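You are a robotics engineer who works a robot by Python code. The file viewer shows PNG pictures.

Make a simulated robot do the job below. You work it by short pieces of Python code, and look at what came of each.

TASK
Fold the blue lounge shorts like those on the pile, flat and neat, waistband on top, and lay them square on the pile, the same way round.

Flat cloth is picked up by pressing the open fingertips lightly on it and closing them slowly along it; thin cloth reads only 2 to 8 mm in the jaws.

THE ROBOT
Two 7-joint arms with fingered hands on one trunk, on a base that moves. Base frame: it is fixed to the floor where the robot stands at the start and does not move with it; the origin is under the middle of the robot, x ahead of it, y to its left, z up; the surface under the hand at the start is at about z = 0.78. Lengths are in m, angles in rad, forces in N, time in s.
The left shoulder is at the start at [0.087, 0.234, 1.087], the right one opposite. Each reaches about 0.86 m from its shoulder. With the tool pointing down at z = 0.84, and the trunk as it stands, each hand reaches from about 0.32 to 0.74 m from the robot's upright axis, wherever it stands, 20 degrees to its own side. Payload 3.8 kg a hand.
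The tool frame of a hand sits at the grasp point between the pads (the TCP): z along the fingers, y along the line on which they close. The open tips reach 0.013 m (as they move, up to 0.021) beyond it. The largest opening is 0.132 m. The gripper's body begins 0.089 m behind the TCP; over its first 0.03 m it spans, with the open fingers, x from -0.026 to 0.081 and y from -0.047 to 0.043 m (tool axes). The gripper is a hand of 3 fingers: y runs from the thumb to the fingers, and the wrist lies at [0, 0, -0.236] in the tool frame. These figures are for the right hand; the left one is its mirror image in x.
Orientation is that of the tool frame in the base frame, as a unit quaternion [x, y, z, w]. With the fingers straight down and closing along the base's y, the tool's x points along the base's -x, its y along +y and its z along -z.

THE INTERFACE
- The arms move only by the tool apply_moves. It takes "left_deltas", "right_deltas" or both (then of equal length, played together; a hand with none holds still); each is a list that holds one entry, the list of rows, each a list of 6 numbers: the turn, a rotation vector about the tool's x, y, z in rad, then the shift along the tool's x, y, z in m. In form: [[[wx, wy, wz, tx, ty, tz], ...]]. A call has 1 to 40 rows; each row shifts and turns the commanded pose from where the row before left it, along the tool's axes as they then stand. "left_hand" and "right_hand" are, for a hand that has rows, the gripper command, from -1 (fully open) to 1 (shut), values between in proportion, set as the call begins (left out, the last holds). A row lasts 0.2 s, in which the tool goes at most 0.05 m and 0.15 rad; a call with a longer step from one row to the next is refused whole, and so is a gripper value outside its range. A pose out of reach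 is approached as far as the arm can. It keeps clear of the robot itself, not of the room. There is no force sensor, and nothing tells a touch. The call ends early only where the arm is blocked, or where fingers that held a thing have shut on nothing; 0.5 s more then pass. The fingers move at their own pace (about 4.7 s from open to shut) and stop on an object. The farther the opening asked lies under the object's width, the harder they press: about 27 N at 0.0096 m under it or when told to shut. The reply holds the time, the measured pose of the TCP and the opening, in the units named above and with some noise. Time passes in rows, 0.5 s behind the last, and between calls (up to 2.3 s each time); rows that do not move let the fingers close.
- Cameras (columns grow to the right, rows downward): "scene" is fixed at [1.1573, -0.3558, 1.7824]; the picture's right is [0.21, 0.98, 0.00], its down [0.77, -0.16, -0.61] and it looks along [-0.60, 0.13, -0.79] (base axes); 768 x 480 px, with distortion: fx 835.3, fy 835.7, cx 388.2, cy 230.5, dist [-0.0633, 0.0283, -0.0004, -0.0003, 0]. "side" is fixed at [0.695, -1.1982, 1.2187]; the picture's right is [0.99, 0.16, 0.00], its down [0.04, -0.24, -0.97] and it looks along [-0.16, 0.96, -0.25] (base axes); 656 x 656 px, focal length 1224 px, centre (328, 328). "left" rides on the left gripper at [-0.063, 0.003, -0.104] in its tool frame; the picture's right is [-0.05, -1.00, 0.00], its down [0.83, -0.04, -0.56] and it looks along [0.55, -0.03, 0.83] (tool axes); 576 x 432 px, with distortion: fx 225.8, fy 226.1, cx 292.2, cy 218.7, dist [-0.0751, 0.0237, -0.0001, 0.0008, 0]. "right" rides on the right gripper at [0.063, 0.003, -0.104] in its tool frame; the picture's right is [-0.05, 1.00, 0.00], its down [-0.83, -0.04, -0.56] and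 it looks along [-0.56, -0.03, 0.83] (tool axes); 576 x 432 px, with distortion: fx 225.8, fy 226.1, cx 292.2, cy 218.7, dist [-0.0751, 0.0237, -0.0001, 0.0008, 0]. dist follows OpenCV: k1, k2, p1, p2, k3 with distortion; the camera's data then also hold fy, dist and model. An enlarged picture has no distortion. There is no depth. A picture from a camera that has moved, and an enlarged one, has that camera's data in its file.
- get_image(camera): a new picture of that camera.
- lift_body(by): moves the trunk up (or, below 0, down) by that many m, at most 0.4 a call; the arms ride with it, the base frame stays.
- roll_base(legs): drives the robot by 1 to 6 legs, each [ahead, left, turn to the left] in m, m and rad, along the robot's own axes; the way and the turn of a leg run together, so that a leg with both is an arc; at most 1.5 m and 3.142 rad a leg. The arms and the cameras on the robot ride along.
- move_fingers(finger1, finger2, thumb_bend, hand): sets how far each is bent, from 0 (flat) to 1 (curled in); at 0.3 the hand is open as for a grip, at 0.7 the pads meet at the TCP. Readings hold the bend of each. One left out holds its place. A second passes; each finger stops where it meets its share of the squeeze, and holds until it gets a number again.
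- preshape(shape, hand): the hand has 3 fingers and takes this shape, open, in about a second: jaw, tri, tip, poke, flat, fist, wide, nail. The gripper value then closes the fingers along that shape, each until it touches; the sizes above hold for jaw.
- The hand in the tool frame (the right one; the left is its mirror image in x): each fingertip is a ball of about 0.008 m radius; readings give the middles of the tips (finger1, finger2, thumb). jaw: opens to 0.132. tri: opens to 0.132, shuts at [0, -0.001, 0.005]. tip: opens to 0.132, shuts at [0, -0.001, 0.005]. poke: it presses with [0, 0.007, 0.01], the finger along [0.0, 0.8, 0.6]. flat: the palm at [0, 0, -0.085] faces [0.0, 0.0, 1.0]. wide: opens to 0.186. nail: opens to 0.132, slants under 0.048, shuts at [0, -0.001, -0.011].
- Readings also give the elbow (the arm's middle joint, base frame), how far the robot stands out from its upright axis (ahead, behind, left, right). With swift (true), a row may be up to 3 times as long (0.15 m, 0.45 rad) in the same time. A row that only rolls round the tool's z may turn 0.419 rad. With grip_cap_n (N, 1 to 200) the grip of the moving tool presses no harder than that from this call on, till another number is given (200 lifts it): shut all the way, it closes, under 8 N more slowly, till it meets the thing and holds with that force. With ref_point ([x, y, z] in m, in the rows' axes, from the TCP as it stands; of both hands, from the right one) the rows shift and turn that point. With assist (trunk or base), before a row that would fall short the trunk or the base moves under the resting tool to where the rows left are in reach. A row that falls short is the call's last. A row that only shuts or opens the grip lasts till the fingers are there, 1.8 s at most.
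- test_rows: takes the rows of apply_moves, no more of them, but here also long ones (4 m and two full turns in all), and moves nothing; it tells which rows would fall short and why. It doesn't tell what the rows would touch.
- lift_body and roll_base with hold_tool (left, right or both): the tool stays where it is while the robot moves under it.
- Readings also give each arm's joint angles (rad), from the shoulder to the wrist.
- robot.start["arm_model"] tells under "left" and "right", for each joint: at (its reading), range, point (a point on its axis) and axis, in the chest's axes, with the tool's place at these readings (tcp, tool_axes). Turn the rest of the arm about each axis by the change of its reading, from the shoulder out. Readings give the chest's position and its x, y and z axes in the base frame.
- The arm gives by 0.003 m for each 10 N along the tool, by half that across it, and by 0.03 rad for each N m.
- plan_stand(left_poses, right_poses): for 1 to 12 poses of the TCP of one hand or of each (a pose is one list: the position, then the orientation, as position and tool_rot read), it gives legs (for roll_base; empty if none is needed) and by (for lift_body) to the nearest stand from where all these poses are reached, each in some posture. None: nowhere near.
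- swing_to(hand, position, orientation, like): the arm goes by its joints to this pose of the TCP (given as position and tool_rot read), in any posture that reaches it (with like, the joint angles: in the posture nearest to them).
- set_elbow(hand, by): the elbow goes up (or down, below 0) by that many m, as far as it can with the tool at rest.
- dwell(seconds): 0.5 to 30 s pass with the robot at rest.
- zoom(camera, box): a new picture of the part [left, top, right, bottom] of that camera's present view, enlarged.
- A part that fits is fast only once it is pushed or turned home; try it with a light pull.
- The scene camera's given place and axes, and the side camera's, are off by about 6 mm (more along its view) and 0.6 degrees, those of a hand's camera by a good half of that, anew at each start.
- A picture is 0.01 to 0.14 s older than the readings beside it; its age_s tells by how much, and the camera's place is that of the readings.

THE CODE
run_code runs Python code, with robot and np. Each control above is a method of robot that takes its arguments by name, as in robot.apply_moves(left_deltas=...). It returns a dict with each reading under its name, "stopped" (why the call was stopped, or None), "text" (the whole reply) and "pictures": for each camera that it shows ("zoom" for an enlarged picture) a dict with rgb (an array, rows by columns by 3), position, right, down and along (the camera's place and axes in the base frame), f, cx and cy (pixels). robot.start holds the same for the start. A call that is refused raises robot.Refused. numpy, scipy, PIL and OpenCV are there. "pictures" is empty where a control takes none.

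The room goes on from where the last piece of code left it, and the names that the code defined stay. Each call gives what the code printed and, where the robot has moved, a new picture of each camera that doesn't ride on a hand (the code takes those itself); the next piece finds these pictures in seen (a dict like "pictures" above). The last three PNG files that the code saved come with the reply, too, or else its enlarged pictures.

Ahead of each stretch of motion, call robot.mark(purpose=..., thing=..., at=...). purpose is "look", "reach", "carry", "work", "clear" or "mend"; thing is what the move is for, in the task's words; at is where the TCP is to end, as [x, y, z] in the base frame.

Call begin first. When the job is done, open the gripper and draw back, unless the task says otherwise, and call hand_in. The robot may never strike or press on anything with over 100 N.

Request:
begin()

```text
The code runs in /workdir/runs/start0.
time_s: 0.0
left_position: [0.3714, 0.0389, 0.9841]
left_tool_rot: [0.002, 1.0, -0.002, 0.003]
left_gripper_width: 0.1319
left_shape: jaw
left_bend: [0.3, 0.3, 0.3]
left_fingertips: [[-0.0126, 0.0739, 0.0049], [0.012, 0.074, 0.0049], [0.0001, -0.0753, 0.004]]
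left_joint angles: [2.059, 0.841, -0.998, 2.068, -1.278, 1.798, 0.168]
left_elbow: [0.3911, 0.328, 1.145]
right_position: [0.4527, -0.4097, 1.0101]
right_tool_rot: [0.003, 1.0, -0.004, -0.001]
right_gripper_width: 0.1319
right_shape: jaw
right_bend: [0.3, 0.3, 0.3]
right_fingertips: [[0.0125, 0.0737, 0.005], [-0.0118, 0.0736, 0.0051], [-0.0006, -0.0751, 0.004]]
right_joint angles: [2.293, 1.778, -1.557, 1.787, -1.241, 1.731, 2.082]
right_elbow: [0.184, -0.5253, 1.191]
trunk travel left (down, up): [-0.379, 0.102]
robot x, y, heading: [-0.0034, 0.001, -0.002]
stands out: [0.5, 0.28, 0.39, 0.6]
chest position: [0.0397, -0.0001, 1.0787]
chest axes: [[0.8964, 0.0, -0.4432], [0.0, 1.0, 0.0], [0.4432, 0.0, 0.8964]]
at 0 s; pictures: scene, side
```

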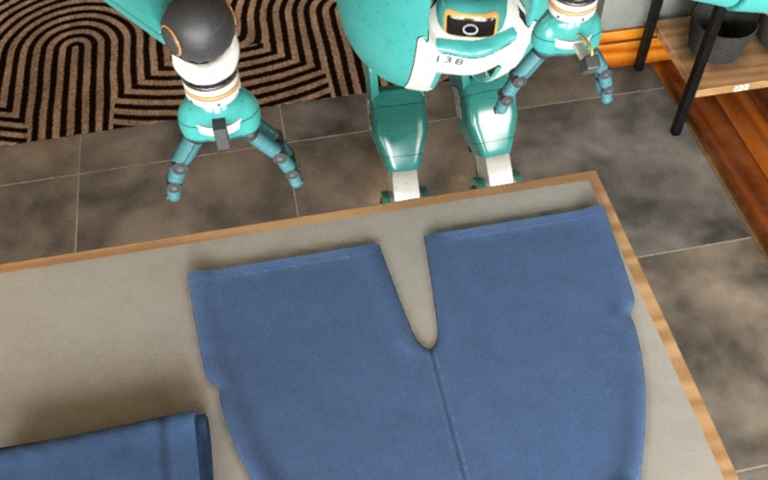

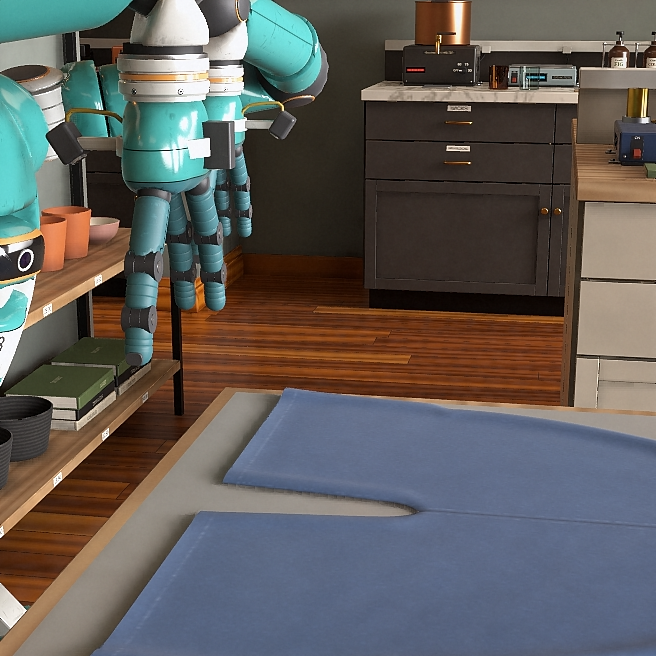

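```python
from PIL import Image
print(robot.start.keys())
for c in ['left','right']:
    r=robot.get_image(camera=c)
    p=r['pictures'][c]
    print({k:v for k,v in p.items() if k!='rgb'})
    Image.fromarray(p['rgb']).resize((1152,864),Image.LANCZOS).save(c+'.png')
for k,p in robot.start['pictures'].items():
    print(k,{k:v for k,v in p.items() if k!='rgb'})
print(robot.start['arm_model'])
```

```text
dict_keys(['stopped', 'text', 'time_s', 'left_position', 'left_tool_rot', 'left_gripper_width', 'left_shape', 'left_bend', 'left_fingertips', 'left_joint angles', 'left_elbow', 'right_position', 'right_tool_rot', 'right_gripper_width', 'right_shape', 'right_bend', 'right_fingertips', 'right_joint angles', 'right_elbow', 'trunk travel left (down, up)', 'robot x, y, heading', 'stands out', 'chest position', 'chest axes', 'pictures', 'arm_model'])
{'position': array([0.4339, 0.0415, 1.088 ]), 'right': array([ 0.0481, -0.9988,  0.0038]), 'down': array([-0.8345, -0.0381,  0.5496]), 'along': array([-0.5488, -0.0297, -0.8354]), 'f': 225.8, 'cx': 292.2, 'cy': 218.7, 'fy': 226.1, 'dist': array([-0.0751,  0.0237, -0.0001,  0.0008,  0.    ]), 'model': 'radial', 'age_s': 0.039}
{'position': array([ 0.3904, -0.405 ,  1.1141]), 'right': array([ 0.0579,  0.9983, -0.0096]), 'down': array([ 0.8306, -0.0428,  0.5552]), 'along': array([ 0.5538, -0.0401, -0.8317]), 'f': 225.8, 'cx': 292.2, 'cy': 218.7, 'fy': 226.1, 'dist': array([-0.0751,  0.0237, -0.0001,  0.0008,  0.    ]), 'model': 'radial', 'age_s': 0.056}
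scene {'position': array([ 1.1573, -0.3558,  1.7824]), 'right': array([0.2078, 0.9782, 0.    ]), 'down': array([ 0.7737, -0.1644, -0.6119]), 'along': array([-0.5985,  0.1271, -0.7909]), 'f': 835.3, 'cx': 388.2, 'cy': 230.5, 'fy': 835.7, 'dist': array([-0.0633,  0.0283, -0.0004, -0.0003,  0.    ]), 'model': 'radial', 'age_s': 0.104}
right {'position': array([ 0.3904, -0.405 ,  1.1141]), 'right': array([ 0.0579,  0.9983, -0.0096]), 'down': array([ 0.8306, -0.0428,  0.5552]), 'along': array([ 0.5538, -0.0401, -0.8317]), 'f': 225.8, 'cx': 292.2, 'cy': 218.7, 'fy': 226.1, 'dist': array([-0.0751,  0.0237, -0.0001,  0.0008,  0.    ]), 'model': 'radial', 'age_s': 0.056}
left {'position': array([0.4339, 0.0415, 1.088 ]), 'right': array([ 0.0481, -0.9988,  0.0038]), 'down': array([-0.8345, -0.0381,  0.5496]), 'along': array([-0.5488, -0.0297, -0.8354]), 'f': 225.8, 'cx': 292.2, 'cy': 218.7, 'fy': 226.1, 'dist': array([-0.0751,  0.0237, -0.0001,  0.0008,  0.    ]), 'model': 'radial', 'age_s': 0.039}
side {'position': array([ 0.695 , -1.1982,  1.2187]), 'right': array([0.9865, 0.1639, 0.    ]), 'down': array([ 0.0404, -0.243 , -0.9692]), 'along': array([-0.1589,  0.9561, -0.2463]), 'f': 1224.1, 'cx': 328.0, 'cy': 328.0, 'age_s': 0.052}
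{'left': {'at': [2.06019, 0.8409, -0.99833, 2.06856, -1.27688, 1.79699, 0.1672], 'range': [[-1.15192, 2.96706], [-0.40143, 2.56563], [-2.56563, 2.56563], [0.03491, 2.51327], [-2.86234, 2.86234], [-2.00713, 2.00713], [-3.00197, 3.00197]], 'point': [[0.02, 0.1739, 0.0], [0.038, 0.234, 0.0286], [0.1112, 0.2701, 0.0806], [0.2857, 0.3279, 0.2148], [0.2834, 0.2337, 0.2472], [0.233, 0.0394, 0.2732], [0.2577, 0.0393, 0.2241]], 'axis': [[0.0, -0.9553, -0.2955], [-0.47, -0.2608, 0.8432], [-0.7566, -0.3729, -0.5371], [0.6413, -0.2631, -0.7208], [0.2492, 0.9599, -0.1287], [0.8803, -0.1692, 0.4431], [-0.4492, 0.0027, 0.8934]], 'slides': [False, False, False, False, False, False, False], 'tcp': [0.3392, 0.0388, 0.0621], 'tool_axes': [[-0.8934, 0.0028, -0.4492], [0.0037, 1.0, -0.0011], [0.4492, -0.0027, -0.8934]]}, 'right': {'at': [2.29354, 1.77832, -1.55631, 1.78757, -1.2411, 1.73189, 2.082], 'range': [[-1.15192, 2.96706], [-0.40143, 2.56563], [-2.56563, 2.56563], [0.03491, 2.51327], [-2.86234, 2.86234], [-2.00713, 2.00713], [-3.00197, 3.00197]], 'point': [[0.02, -0.1739, 0.0], [0.0353, -0.2329, 0.0324], [0.042, -0.3232, 0.0665], [0.0794, -0.5253, 0.1642], [0.1533, -0.5047, 0.228], [0.296, -0.4076, 0.3336], [0.3203, -0.4081, 0.2843]], 'axis': [[0.0, -0.9553, 0.2955], [0.6614, -0.2216, -0.7165], [0.0693, -0.9332, 0.3526], [-0.6721, 0.2175, 0.7078], [0.7051, 0.48, 0.522], [-0.4316, 0.8746, -0.2212], [0.4424, -0.0085, -0.8968]], 'slides': [False, False, False, False, False, False, False], 'tcp': [0.4005, -0.4096, 0.1216], 'tool_axes': [[-0.8968, 0.0051, -0.4424], [0.0083, 1.0, -0.0054], [0.4424, -0.0085, -0.8968]]}}
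at 0 s; pictures: left.png, right.png
```

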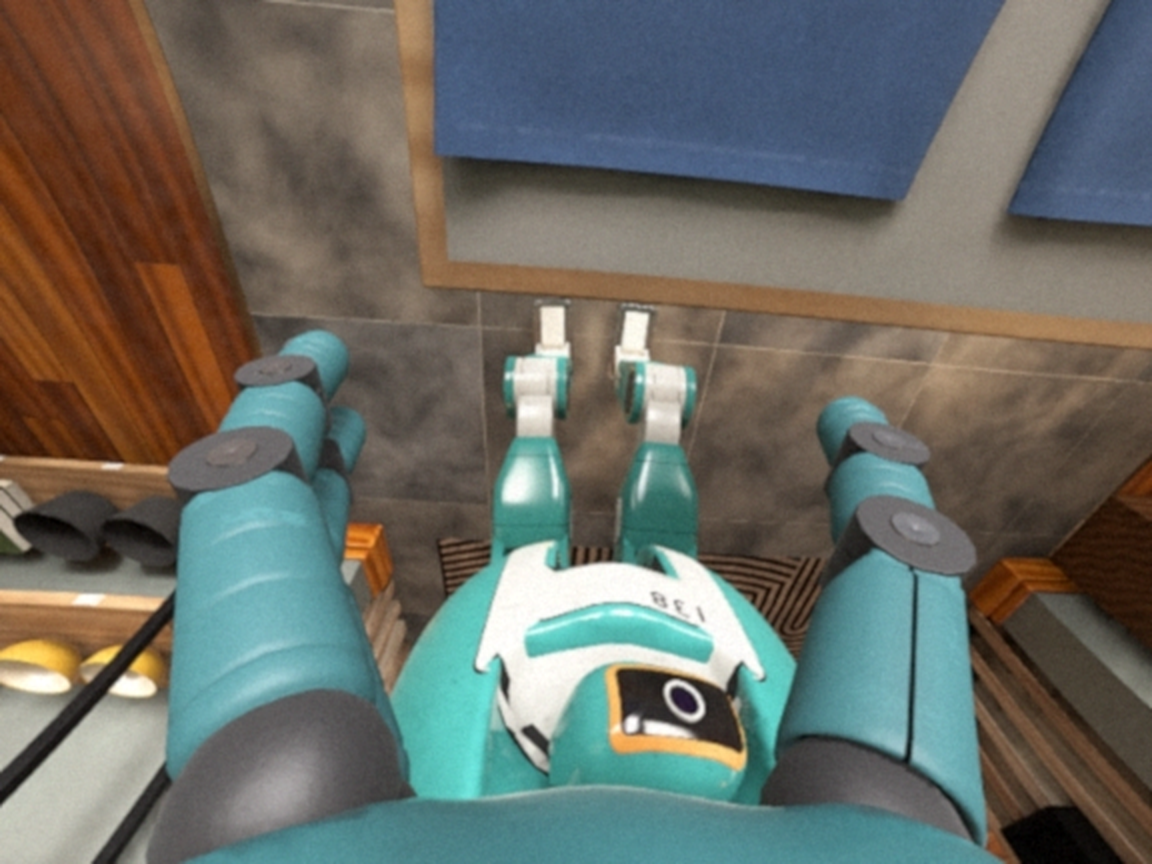

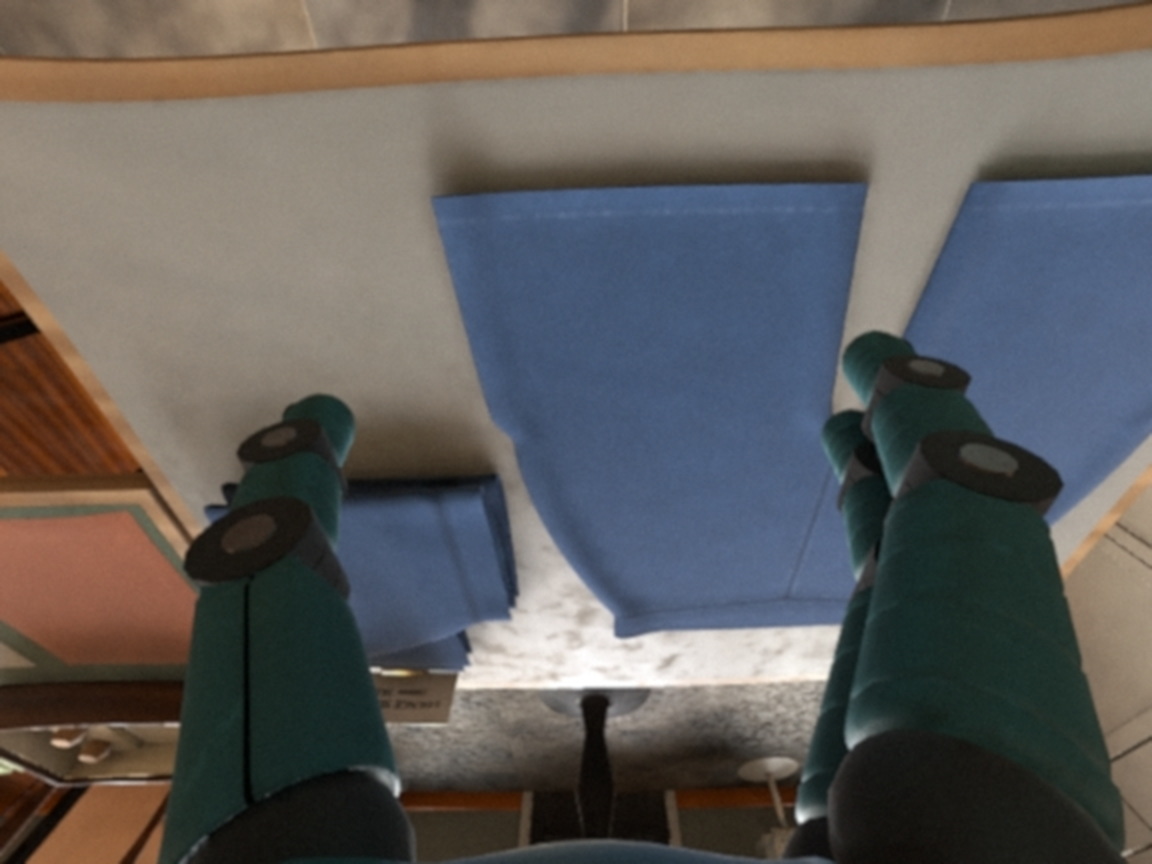

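```python
import cv2
from scipy.spatial.transform import Rotation as Rot
def proj(p,P):
    P=np.asarray(P,float); d=P-p['position']
    x=d@p['right']; y=d@p['down']; z=d@p['along']
    x=x/z; y=y/z
    if 'dist' in p and p['dist'] is not None:
        k1,k2,p1,p2,k3=p['dist']; r2=x*x+y*y
        k=1+k1*r2+k2*r2**2+k3*r2**3
        x,y=x*k+2*p1*x*y+p2*(r2+2*x*x), y*k+p1*(r2+2*y*y)+2*p2*x*y
    u=p['f']*x+p['cx']; v=p.get('fy',p['f'])*y+p['cy']
    return np.stack([np.where(z>0.01,u,-1e4),np.where(z>0.01,v,-1e4)],-1)
def ray(p,uv):
    K=np.array([[p['f'],0,p['cx']],[0,p.get('fy',p['f']),p['cy']],[0,0,1.]])
    D=np.array(p['dist']) if 'dist' in p and p['dist'] is not None else np.zeros(5)
    q=cv2.undistortPointsIter(np.array(uv,float).reshape(-1,1,2),K,D,None,None,(3,100,1e-9)).reshape(-1,2)[0]
    d=q[0]*p['right']+q[1]*p['down']+p['along']
    return d/np.linalg.norm(d)
def onz(p,uv,z):
    d=ray(p,uv); return p['position']+d*(z-p['position'][2])/d[2]
def tri(obs):
    A=np.zeros((3,3));b=np.zeros(3)
    for p,uv in obs:
        d=ray(p,uv);M=np.eye(3)-np.outer(d,d);A+=M;b+=M@p['position']
    X=np.linalg.solve(A,b)
    return X,[float(np.linalg.norm(np.cross(ray(p,uv),X-p['position']))) for p,uv in obs]
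def ortho(p,z,xr=(0.25,1.15),yr=(-1.0,0.3),s=900,grid=True):
    # up = +x, left = +y
    H=int((xr[1]-xr[0])*s);W=int((yr[1]-yr[0])*s)
    X,Y=np.meshgrid(xr[1]-np.arange(H)/s,yr[1]-np.arange(W)/s,indexing='ij')
    uv=proj(p,np.stack([X,Y,np.full_like(X,z)],-1)).astype(np.float32)
    im=cv2.remap(np.ascontiguousarray(p['rgb']),uv[...,0],uv[...,1],cv2.INTER_CUBIC)
    if grid:
        for x in np.arange(np.ceil(xr[0]*10)/10,xr[1],0.1):
            r=int(round((xr[1]-x)*s)); 
            im[r:r+1,::4]=(255,255,0); cv2.putText(im,'%.1f'%x,(2,r-2),0,0.45,(255,255,0),1)
        for y in np.arange(np.ceil(yr[0]*10)/10,yr[1],0.1):
            c=int(round((yr[1]-y)*s)); im[::4,c:c+1]=(255,255,0); cv2.putText(im,'%.1f'%y,(c+2,12),0,0.45,(255,255,0),1)
    return im
def save(im,n): Image.fromarray(im).save(n)
S0=robot.start['pictures']
z=robot.zoom(camera='right',box=[80,200,290,380])['pictures']['zoom']
save(np.ascontiguousarray(z['rgb'][::-1,::-1]),'z1.png')
print(z['rgb'].shape,{k:v for k,v in z.items() if k!='rgb'})
zr0=z
save(ortho(S0['right'],0.78),'o1.png');save(ortho(S0['scene'],0.78),'o2.png')
```

```text
(435, 576, 3) {'position': array([ 0.3904, -0.405 ,  1.1141]), 'right': array([ 0.0579,  0.9983, -0.0096]), 'down': array([ 0.8306, -0.0428,  0.5552]), 'along': array([ 0.5538, -0.0401, -0.8317]), 'f': 513.5, 'cx': 547.7, 'cy': 44.7, 'age_s': 0.056}
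at 0 s; pictures: z1.png, o1.png, o2.png
```

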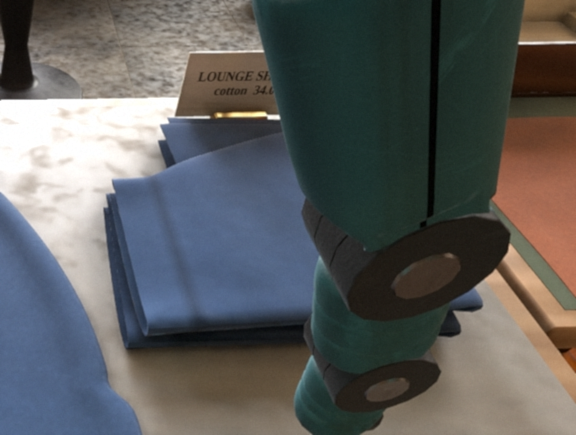

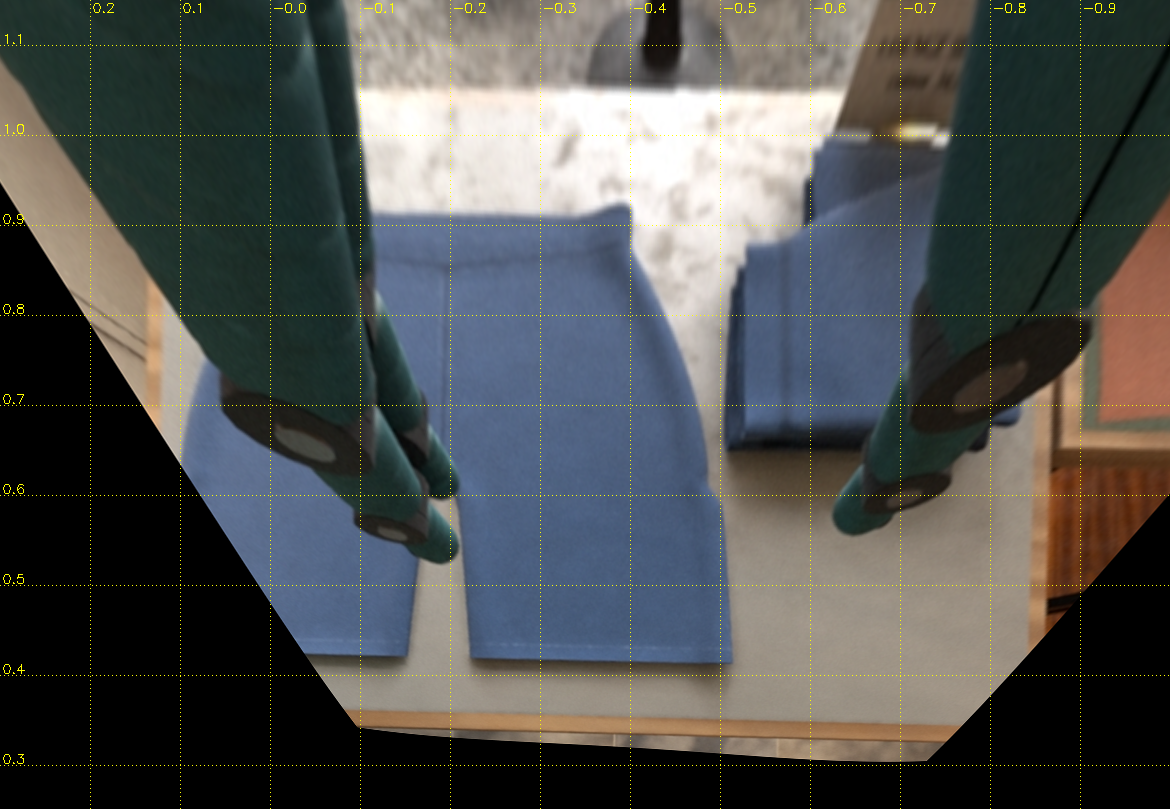

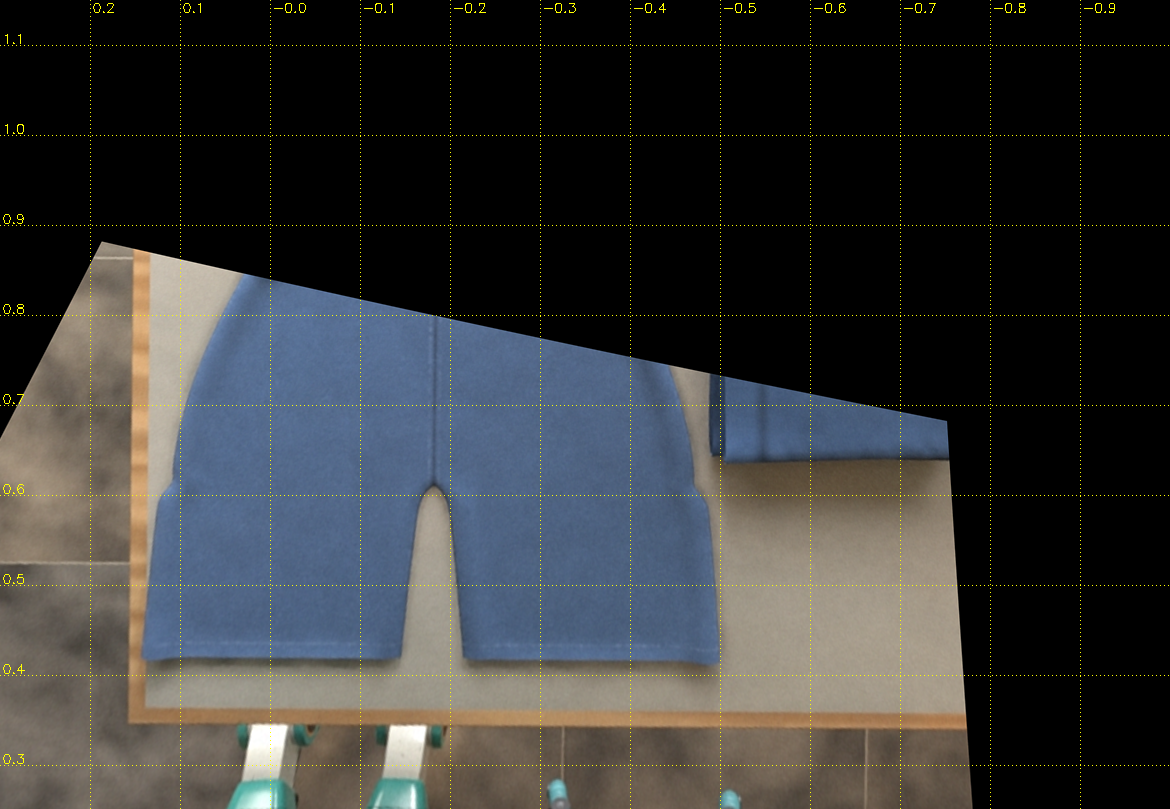

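```python
def zm(cam,box,name=None,scale=1,flip=False):
    z=robot.zoom(camera=cam,box=list(box))['pictures']['zoom']
    if name:
        im=z['rgb']
        if flip: im=im[::-1,::-1]
        im=Image.fromarray(np.ascontiguousarray(im))
        if scale!=1: im=im.resize((int(im.width*scale),int(im.height*scale)),Image.LANCZOS)
        im.save(name)
    return z
za=zm('scene',[100,380,260,480],'a.png',1.3)
zb=zm('right',[170,225,280,345],'b.png',1.8,True)
zc=zm('side',[170,360,450,560],'c.png',1.5)
```

```text
at 0 s; pictures: a.png, b.png, c.png
```

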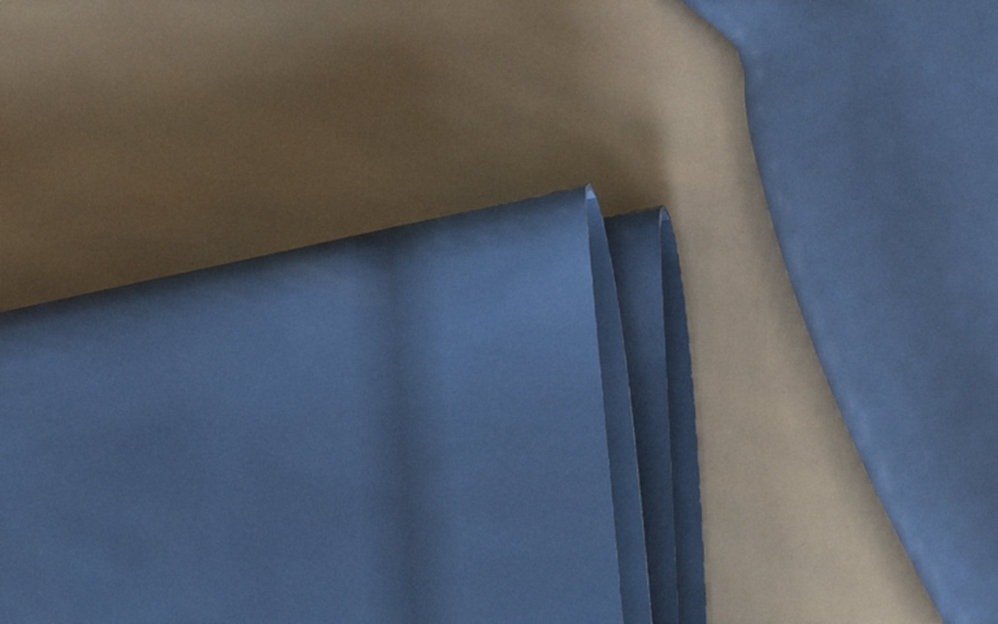

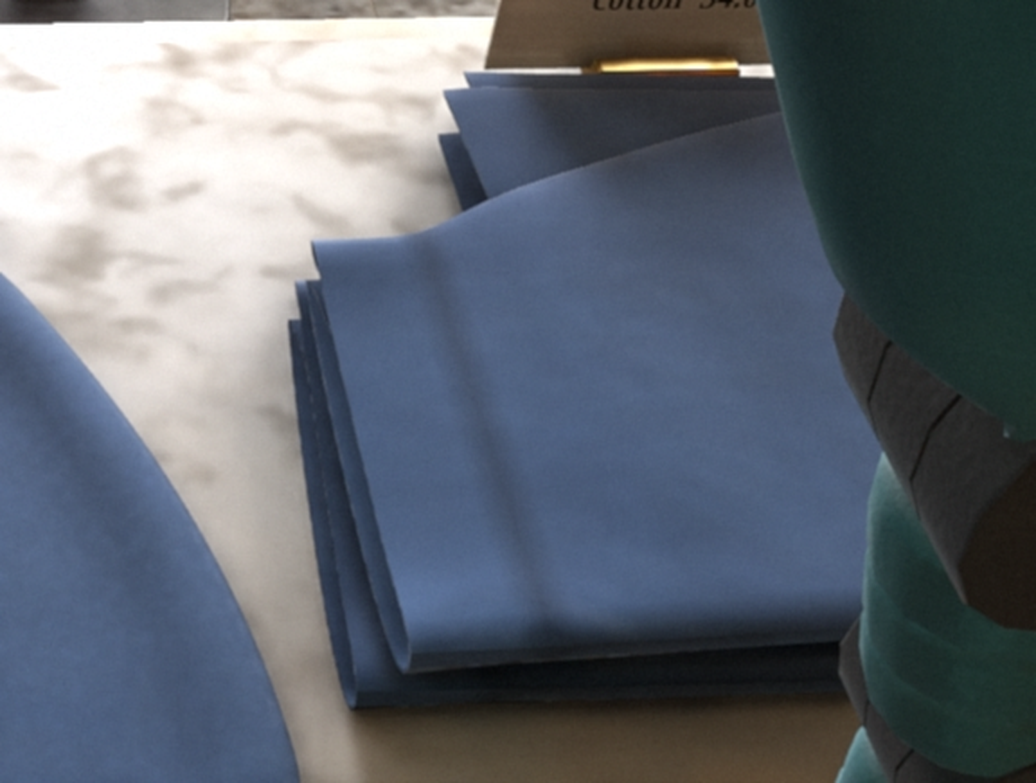

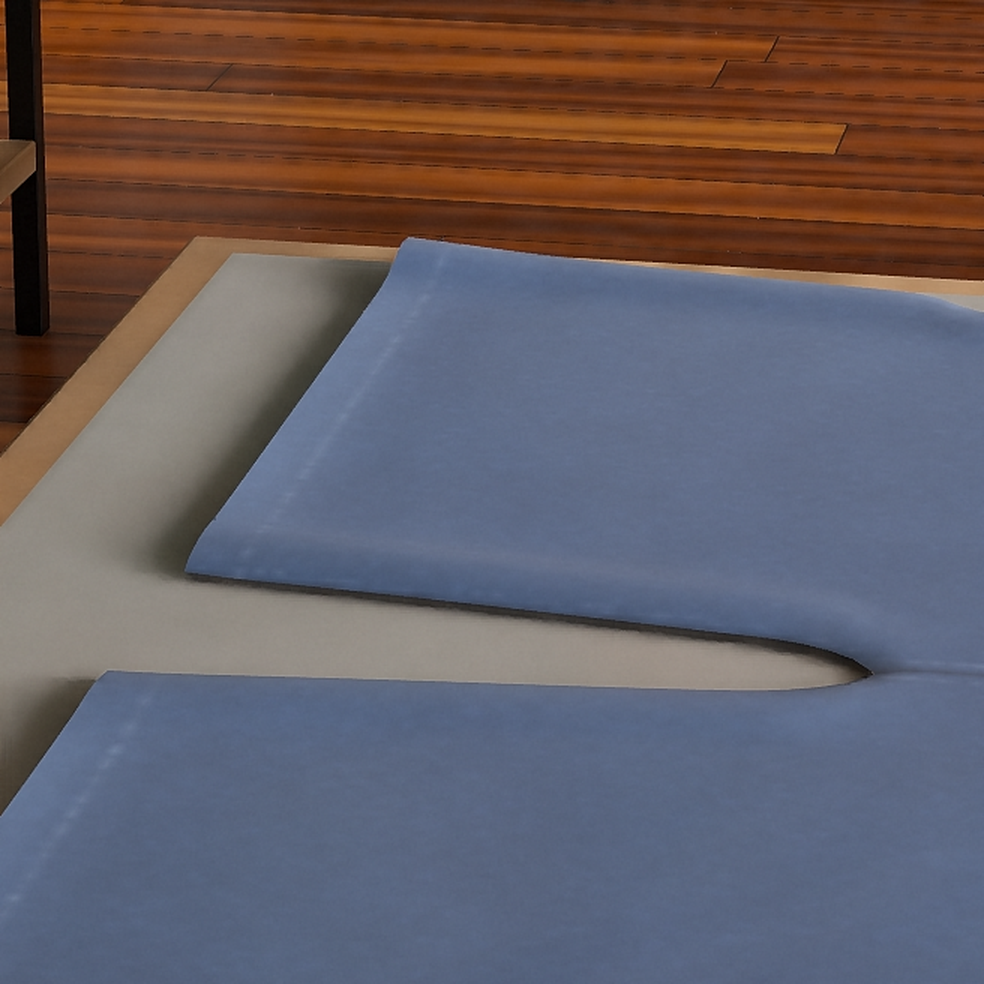

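```python
np.set_printoptions(precision=4,suppress=True)
def unflip(z,xy,scale):
    h,w=z['rgb'].shape[:2]
    return (w-1-((xy[0]+.5)/scale-.5), h-1-((xy[1]+.5)/scale-.5))
def us(xy,s): return ((xy[0]+.5)/s-.5,(xy[1]+.5)/s-.5)
sc,sd,L0,R0=S0['scene'],S0['side'],S0['left'],S0['right']
print('table corner',tri([(sc,(596,171)),(zc,us((195,237),1.5)),(L0,us((423,287),2))]))
print('table corner2',tri([(sc,(596,171)),(L0,us((423,287),2))]))
print('left hem outer',tri([(sc,(603,205)),(zc,us((408,237),1.5)),(L0,us((436,155),2))]))
print('left hem inner',tri([(sc,(425,236)),(zc,us((186,572),1.5)),(L0,us((904,200),2)),(R0,us((973,182),2))]))
print('right hem inner',tri([(sc,(378,243)),(zc,us((106,671),1.5)),(L0,us((1008,212),2)),(R0,us((867,183),2))]))
print('right hem outer',tri([(sc,(188,272)),(R0,us((433,197),2))]))
print('crotch',tri([(sc,(431,349)),(zc,us((872,676),1.5))]))
print('pile top corner',tri([(za,us((589,185),1.3)),(zb,unflip(zb,(408,672),1.8))]))
print('pile low corner',tri([(za,us((665,206),1.3)),(zb,unflip(zb,(353,708),1.8))]))
for nm,xy in [('wb far top',(312,241)),('hem top',(464,72)),('hem 2',(444,90)),('hem3',(439,135))]:
    print(nm,[onz(zb,unflip(zb,xy,1.8),z) for z in (0.78,0.80,0.82,0.84)])
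```

```text
table corner (array([0.3526, 0.148 , 0.7915]), [0.0076051811933381085, 0.005136138647639563, 0.005460625849964175])
table corner2 (array([0.3507, 0.1514, 0.7819]), [0.005780249932375613, 0.00578024993237551])
left hem outer (array([0.4292, 0.1281, 0.8016]), [0.0075301869618590814, 0.004607900589800316, 0.005790469758877316])
left hem inner (array([ 0.422 , -0.1507,  0.7902]), [0.00811874643785952, 0.0045502360047180845, 0.003788557448561199, 0.006465992210340165])
right hem inner (array([ 0.4198, -0.2211,  0.7903]), [0.0076121169831710475, 0.005149872993605609, 0.0024844400847274357, 0.006296004168550887])
right hem outer (array([ 0.4144, -0.5034,  0.7856]), [0.006529834862188462, 0.0065298348621887145])
crotch (array([ 0.611 , -0.1804,  0.7878]), [0.004277648816997782, 0.00427764881699781])
pile top corner (array([ 0.645 , -0.5092,  0.8013]), [0.007584514664855933, 0.007584514664855651])
pile low corner (array([ 0.6452, -0.4962,  0.7854]), [0.007569418443535723, 0.00756941844353575])
wb far top [array([ 0.8815, -0.5279,  0.78  ]), array([ 0.8521, -0.5206,  0.8   ]), array([ 0.8227, -0.5132,  0.82  ]), array([ 0.7933, -0.5059,  0.84  ])]
hem top [array([ 1.0014, -0.6136,  0.78  ]), array([ 0.9649, -0.6012,  0.8   ]), array([ 0.9283, -0.5887,  0.82  ]), array([ 0.8917, -0.5762,  0.84  ])]
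hem 2 [array([ 0.9873, -0.6018,  0.78  ]), array([ 0.9516, -0.5901,  0.8   ]), array([ 0.9158, -0.5783,  0.82  ]), array([ 0.8801, -0.5665,  0.84  ])]
hem3 [array([ 0.9528, -0.5927,  0.78  ]), array([ 0.9191, -0.5815,  0.8   ]), array([ 0.8855, -0.5702,  0.82  ]), array([ 0.8518, -0.559 ,  0.84  ])]
at 0 s; pictures: none, as the robot has not moved
```

```python
print('belly cam',tri([(sc,(471,28)),(sd,(25,261)),(L0,us((683,700),2))]))
print('138',tri([(sc,(450,61)),(L0,us((680,606),2))]))
def Rtool(yaw=0,tilt=None):
    # yaw: turn about base z of the default (closing along y, fingers at +y)
    R=Rot.from_euler('z',yaw,degrees=True)*Rot.from_quat([0,1,0,0])
    if tilt is not None: R=Rot.from_rotvec(np.radians(tilt))*R
    return R
def pose(p,R): return list(map(float,p))+list(map(float,R.as_quat()))
def ps(l=None,r=None):
    kw={}
    if l: kw['left_poses']=l
    if r: kw['right_poses']=r
    try:
        o=robot.plan_stand(**kw); return o['text']
    except robot.Refused as e: return 'REF '+str(e)
print(ps([pose([.89,.01,.79],Rtool(180))],[pose([.44,.11,.79],Rtool(0))]))
print(ps([pose([.44,.11,.79],Rtool(180))],[pose([.89,.01,.79],Rtool(0))]))
print(ps([pose([.89,-.39,.79],Rtool(180))],[pose([.44,-.49,.79],Rtool(0))]))
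print(ps([pose([.66,-.78,.82],Rtool(180))],[pose([.93,-.78,.82],Rtool(0))]))
zd=zm('right',[0,150,130,360],'a.png',2,True)
ze=zm('left',[0,130,288,432],'b.png',2)
zf=zm('right',[190,70,330,140],'c.png',2,True)
```

```text
belly cam (array([ 0.1856, -0.0227,  0.9702]), [0.0025644967688340015, 0.005242104347292891, 0.0037801923446344264])
138 (array([ 0.1592, -0.0416,  0.885 ]), [0.000726544887768645, 0.0007265448877686755])
legs: [[0.75, 0.3, 0.0], [0.0, 0.0, -0.262]]
by: 0.0
legs: [[0.225, -0.225, 0.0], [0.0, 0.0, 1.047]]
by: 0.0
legs: [[0.225, -0.375, 0.0], [0.0, 0.0, -0.524]]
by: 0.0
legs: [[0.375, -1.125, 0.0], [0.0, 0.0, 1.047]]
by: 0.0
at 0 s; pictures: scene, side, a.png, b.png, c.png
```

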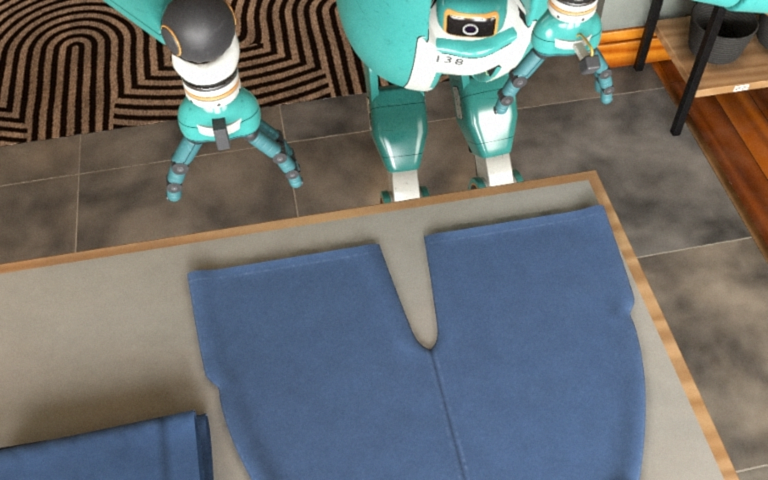

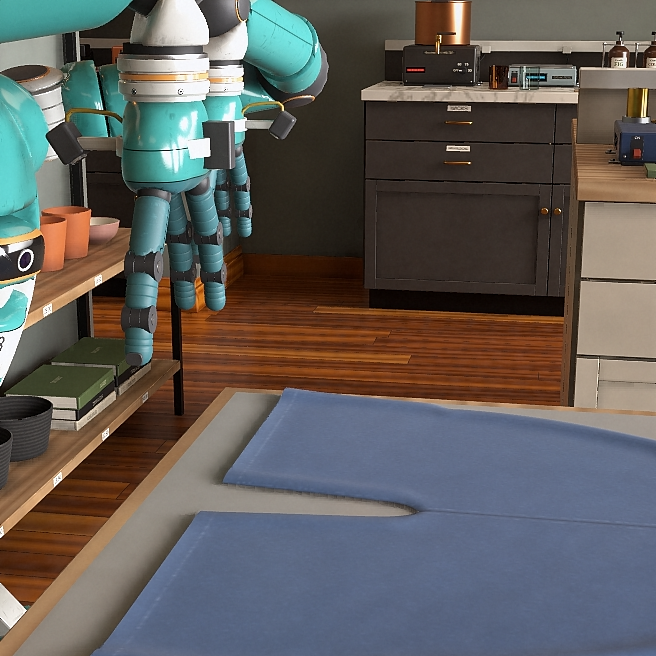

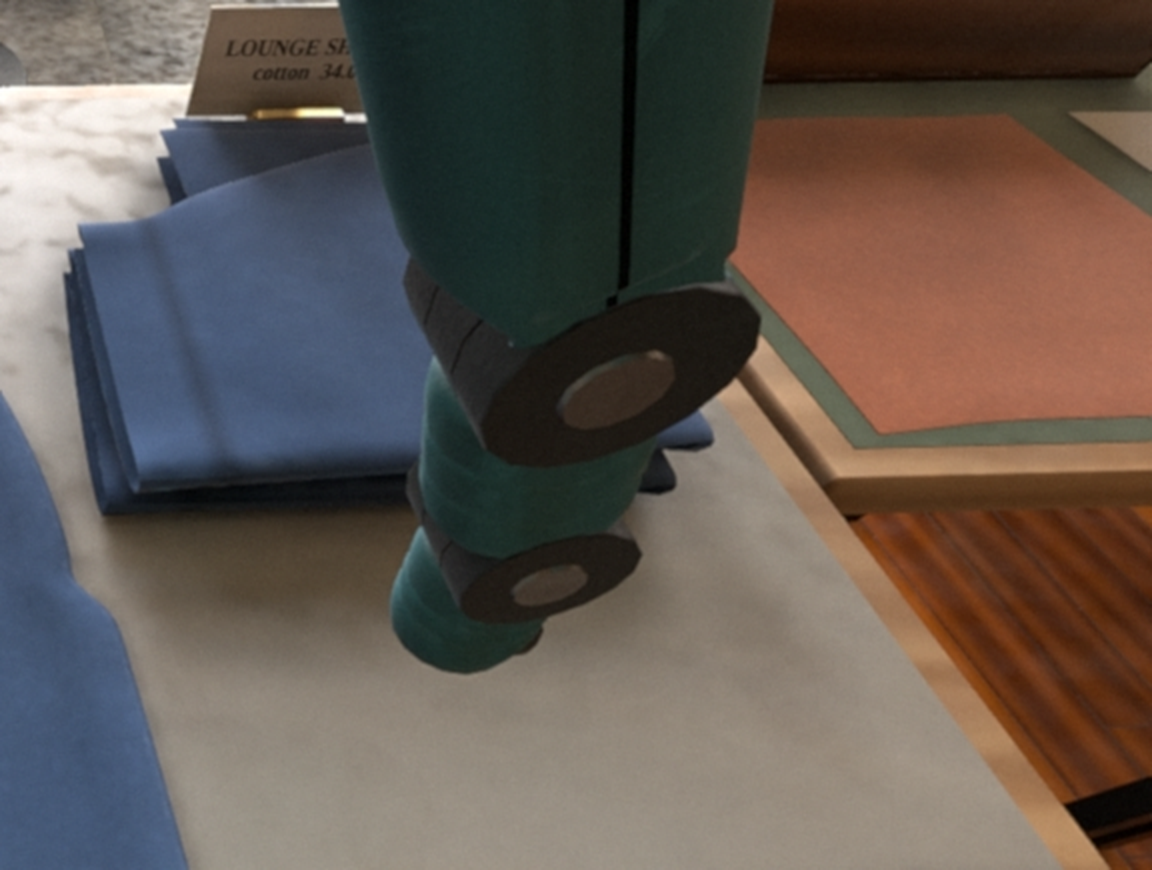

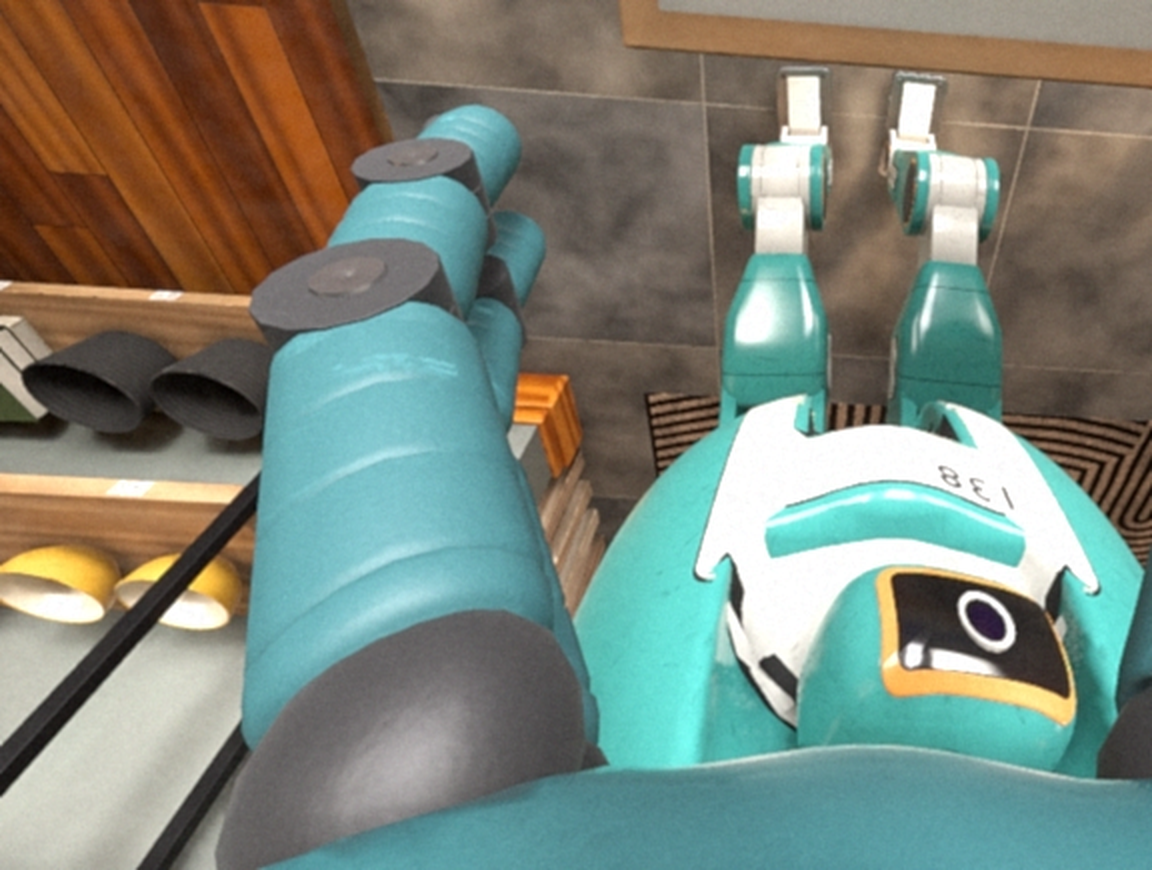

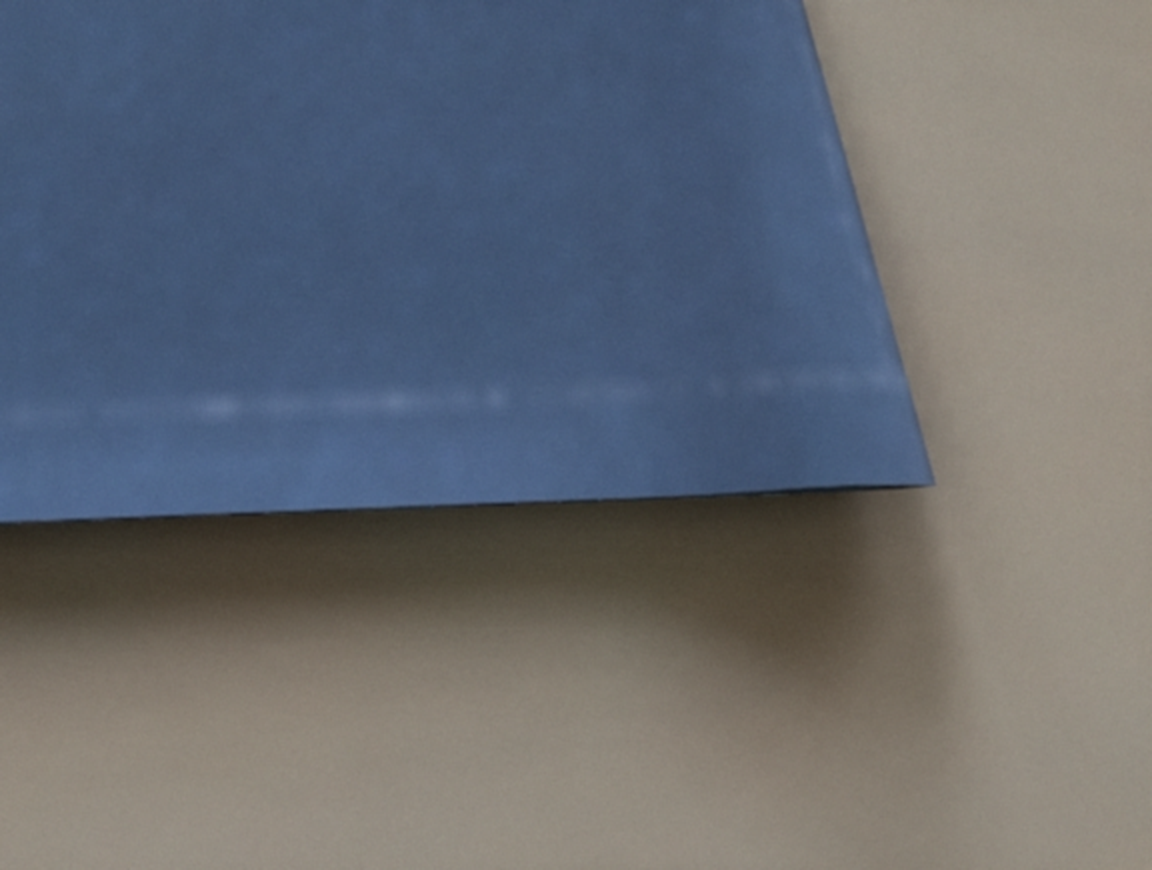

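```python
from scipy.spatial.transform import Slerp
from scipy.optimize import least_squares
ST=dict(robot.start)
def upd(o):
    for k,v in o.items():
        if k not in('pictures','text'): ST[k]=v
    return o
def cur(h): return np.array(ST[h+'_position'],float),Rot.from_quat(ST[h+'_tool_rot'])
def rows_from(p0,R0_,poses):
    rows=[];p,R=np.array(p0,float),R0_
    for q,Q in poses:
        q=np.array(q,float)
        rows.append([*map(float,(R.inv()*Q).as_rotvec()),*map(float,R.inv().apply(q-p))]); p,R=q,Q
    return rows
def tostand(p,R,stand):
    # world pose -> where it would be if the robot (now at its present stand) stood at 'stand'
    x,y,th=ST['robot x, y, heading']
    A=Rot.from_euler('z',th)*Rot.from_euler('z',-np.radians(stand[2]))
    return A.apply(np.array(p)-[stand[0],stand[1],0])+[x,y,0],A*R
def test(stand,L=None,R=None,short=False):
    kw={}
    for h,P in (('left',L),('right',R)):
        if P is not None:
            if stand is not None: P=[tostand(p,Q,stand) for p,Q in P]
            kw[h+'_deltas']=[rows_from(*cur(h),P)]
    try: return robot.test_rows(**kw)['text']
    except robot.Refused as e: return 'REF '+str(e)
def Rt(yaw=0,tx=0,ty=0): return Rtool(yaw,[tx,ty,0])
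print('shelf foot',onz(sc,(676,133),0),onz(sc,(638,69),0),onz(sd,(179,415),0))
print('foot tip',onz(L0,us((552,302),2),0.03))
print('other table leg',onz(zd,unflip(zd,(855,517),2),0.72))
Lp=[([.885,0,.86],Rt()),([.885,0,.795],Rt()),([.885,-.06,.92],Rt()),([.885,-.19,.97],Rt())]
Rp=[([.445,.1,.86],Rt()),([.445,.1,.795],Rt()),([.445,.03,.96],Rt()),([.445,-.17,1.05],Rt())]
for st in [(0.18,0.2,-30),(0.15,0.15,-30),(0.2,0.2,-45),(0.18,0.1,-20)]:
    print(st,test(st,Lp,Rp));print()
```

```text
shelf foot [-0.373   0.8497  0.    ] [-0.6642  0.8487 -0.    ] [-0.3726  2.3548  0.    ]
foot tip [0.1174 0.0998 0.03  ]
other table leg [ 0.6721 -0.9559  0.72  ]
(0.18, 0.2, -30) left hand would fall short: row 2, 3, 4 (row 2: the arm is stretched; short by 0.011 m and 0.0 rad; no clear posture reaches the last pose from here; it does with the base 0.2 m ahead and 0.0 to the left; with assist the robot looks for a place from which the rows are in reach)
left fingertips at the last pose, as now bent (base frame): [[0.776, 0.085, 0.965], [0.755, 0.073, 0.965], [0.84, -0.05, 0.966]]
right fingertips at the last pose, as now bent (base frame): [[0.363, -0.13, 1.045], [0.384, -0.118, 1.045], [0.448, -0.253, 1.046]]

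(0.15, 0.15, -30) left hand would fall short: row 3, 4 (row 3: the arm is stretched; short by 0.139 m and 0.0 rad; no clear posture reaches the last pose from here; it does with the base 0.2 m ahead and 0.0 to the left; with assist the robot looks for a place from which the rows are in reach)
left fingertips at the last pose, as now bent (base frame): [[0.777, 0.143, 0.965], [0.756, 0.131, 0.965], [0.841, 0.008, 0.966]]
right fingertips at the last pose, as now bent (base frame): [[0.364, -0.071, 1.045], [0.385, -0.059, 1.045], [0.449, -0.194, 1.046]]

(0.2, 0.2, -45) left hand would fall short: row 4 (row 4: the arm is stretched; short by 0.082 m and 0.0 rad; no clear posture reaches the last pose from here; it does with the base 0.2 m ahead and 0.0 to the left; it does with the tool turned by [0.0, -0.524, 0.0] rad about the base axes; with assist the robot looks for a place from which the rows are in reach)
left fingertips at the last pose, as now bent (base frame): [[0.713, 0.269, 0.965], [0.696, 0.252, 0.965], [0.81, 0.155, 0.966]]
right fingertips at the last pose, as now bent (base frame): [[0.37, -0.044, 1.045], [0.387, -0.027, 1.045], [0.484, -0.141, 1.046]]

(0.18, 0.1, -20) left hand would fall short: row 3, 4 (row 3: the arm is stretched; short by 0.082 m and 0.0 rad; no clear posture reaches the last pose from here; it does with the base 0.2 m ahead and 0.0 to the left; with assist the robot looks for a place from which the rows are in reach)
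left fingertips at the last pose, as now bent (base frame): [[0.744, 0.042, 0.965], [0.722, 0.034, 0.965], [0.784, -0.102, 0.966]]
right fingertips at the last pose, as now bent (base frame): [[0.301, -0.097, 1.045], [0.324, -0.089, 1.045], [0.363, -0.233, 1.046]]
at 0 s; pictures: scene, side
```

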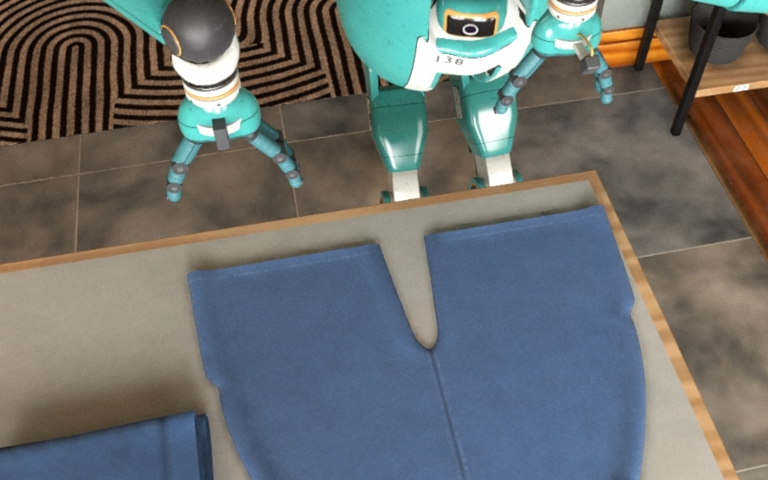

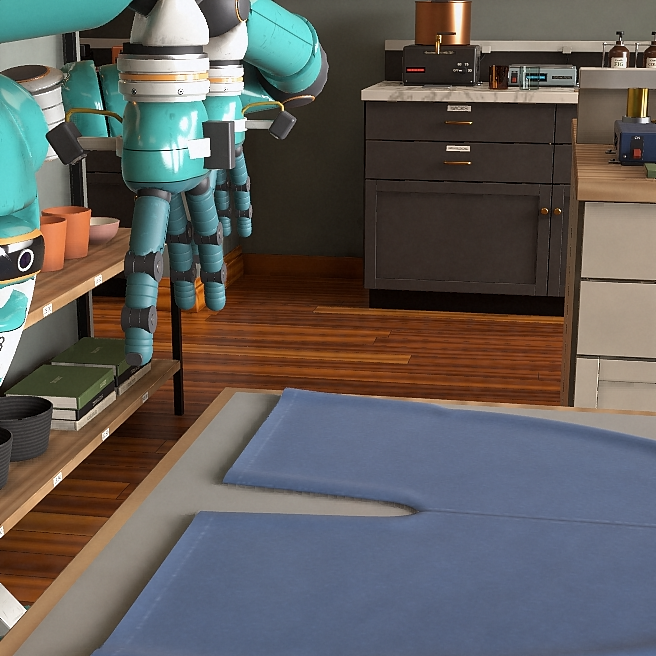

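```python
z1=zm('scene',[320,0,580,210],'a.png',1.5)
z2=zm('left',[180,130,420,410],'b.png',2)
import time
t=time.time()
print(ps([pose([1.0,-.3,.79],Rtool(0))],[pose([1.0,-.6,.79],Rtool(0))]),time.time()-t)
print(ps([pose([.95,-.2,.79],Rtool(0))],[pose([.95,-.5,.79],Rtool(0))]))
print(ps([pose([.9,-.2,.79],Rtool(0))],[pose([.9,-.5,.79],Rtool(0))]))
print(ps([pose([.885,0,.79],Rtool(0))],[pose([.445,.1,.79],Rtool(0))]))
print(ps([pose([.445,.1,.79],Rtool(0))],[pose([.885,0,.79],Rtool(0))]))
```

```text
legs: [[1.2, -0.375, 0.0]]
by: -0.3 0.21864581108093262
legs: [[1.2, -0.375, 0.0]]
by: -0.3
legs: [[1.2, -0.375, 0.0]]
by: -0.3
legs: [[0.75, 0.3, 0.0], [0.0, 0.0, -0.262]]
by: 0.0
legs: [[0.225, -0.225, 0.0], [0.0, 0.0, 1.047]]
by: 0.0
at 0 s; pictures: scene, side, a.png, b.png
```

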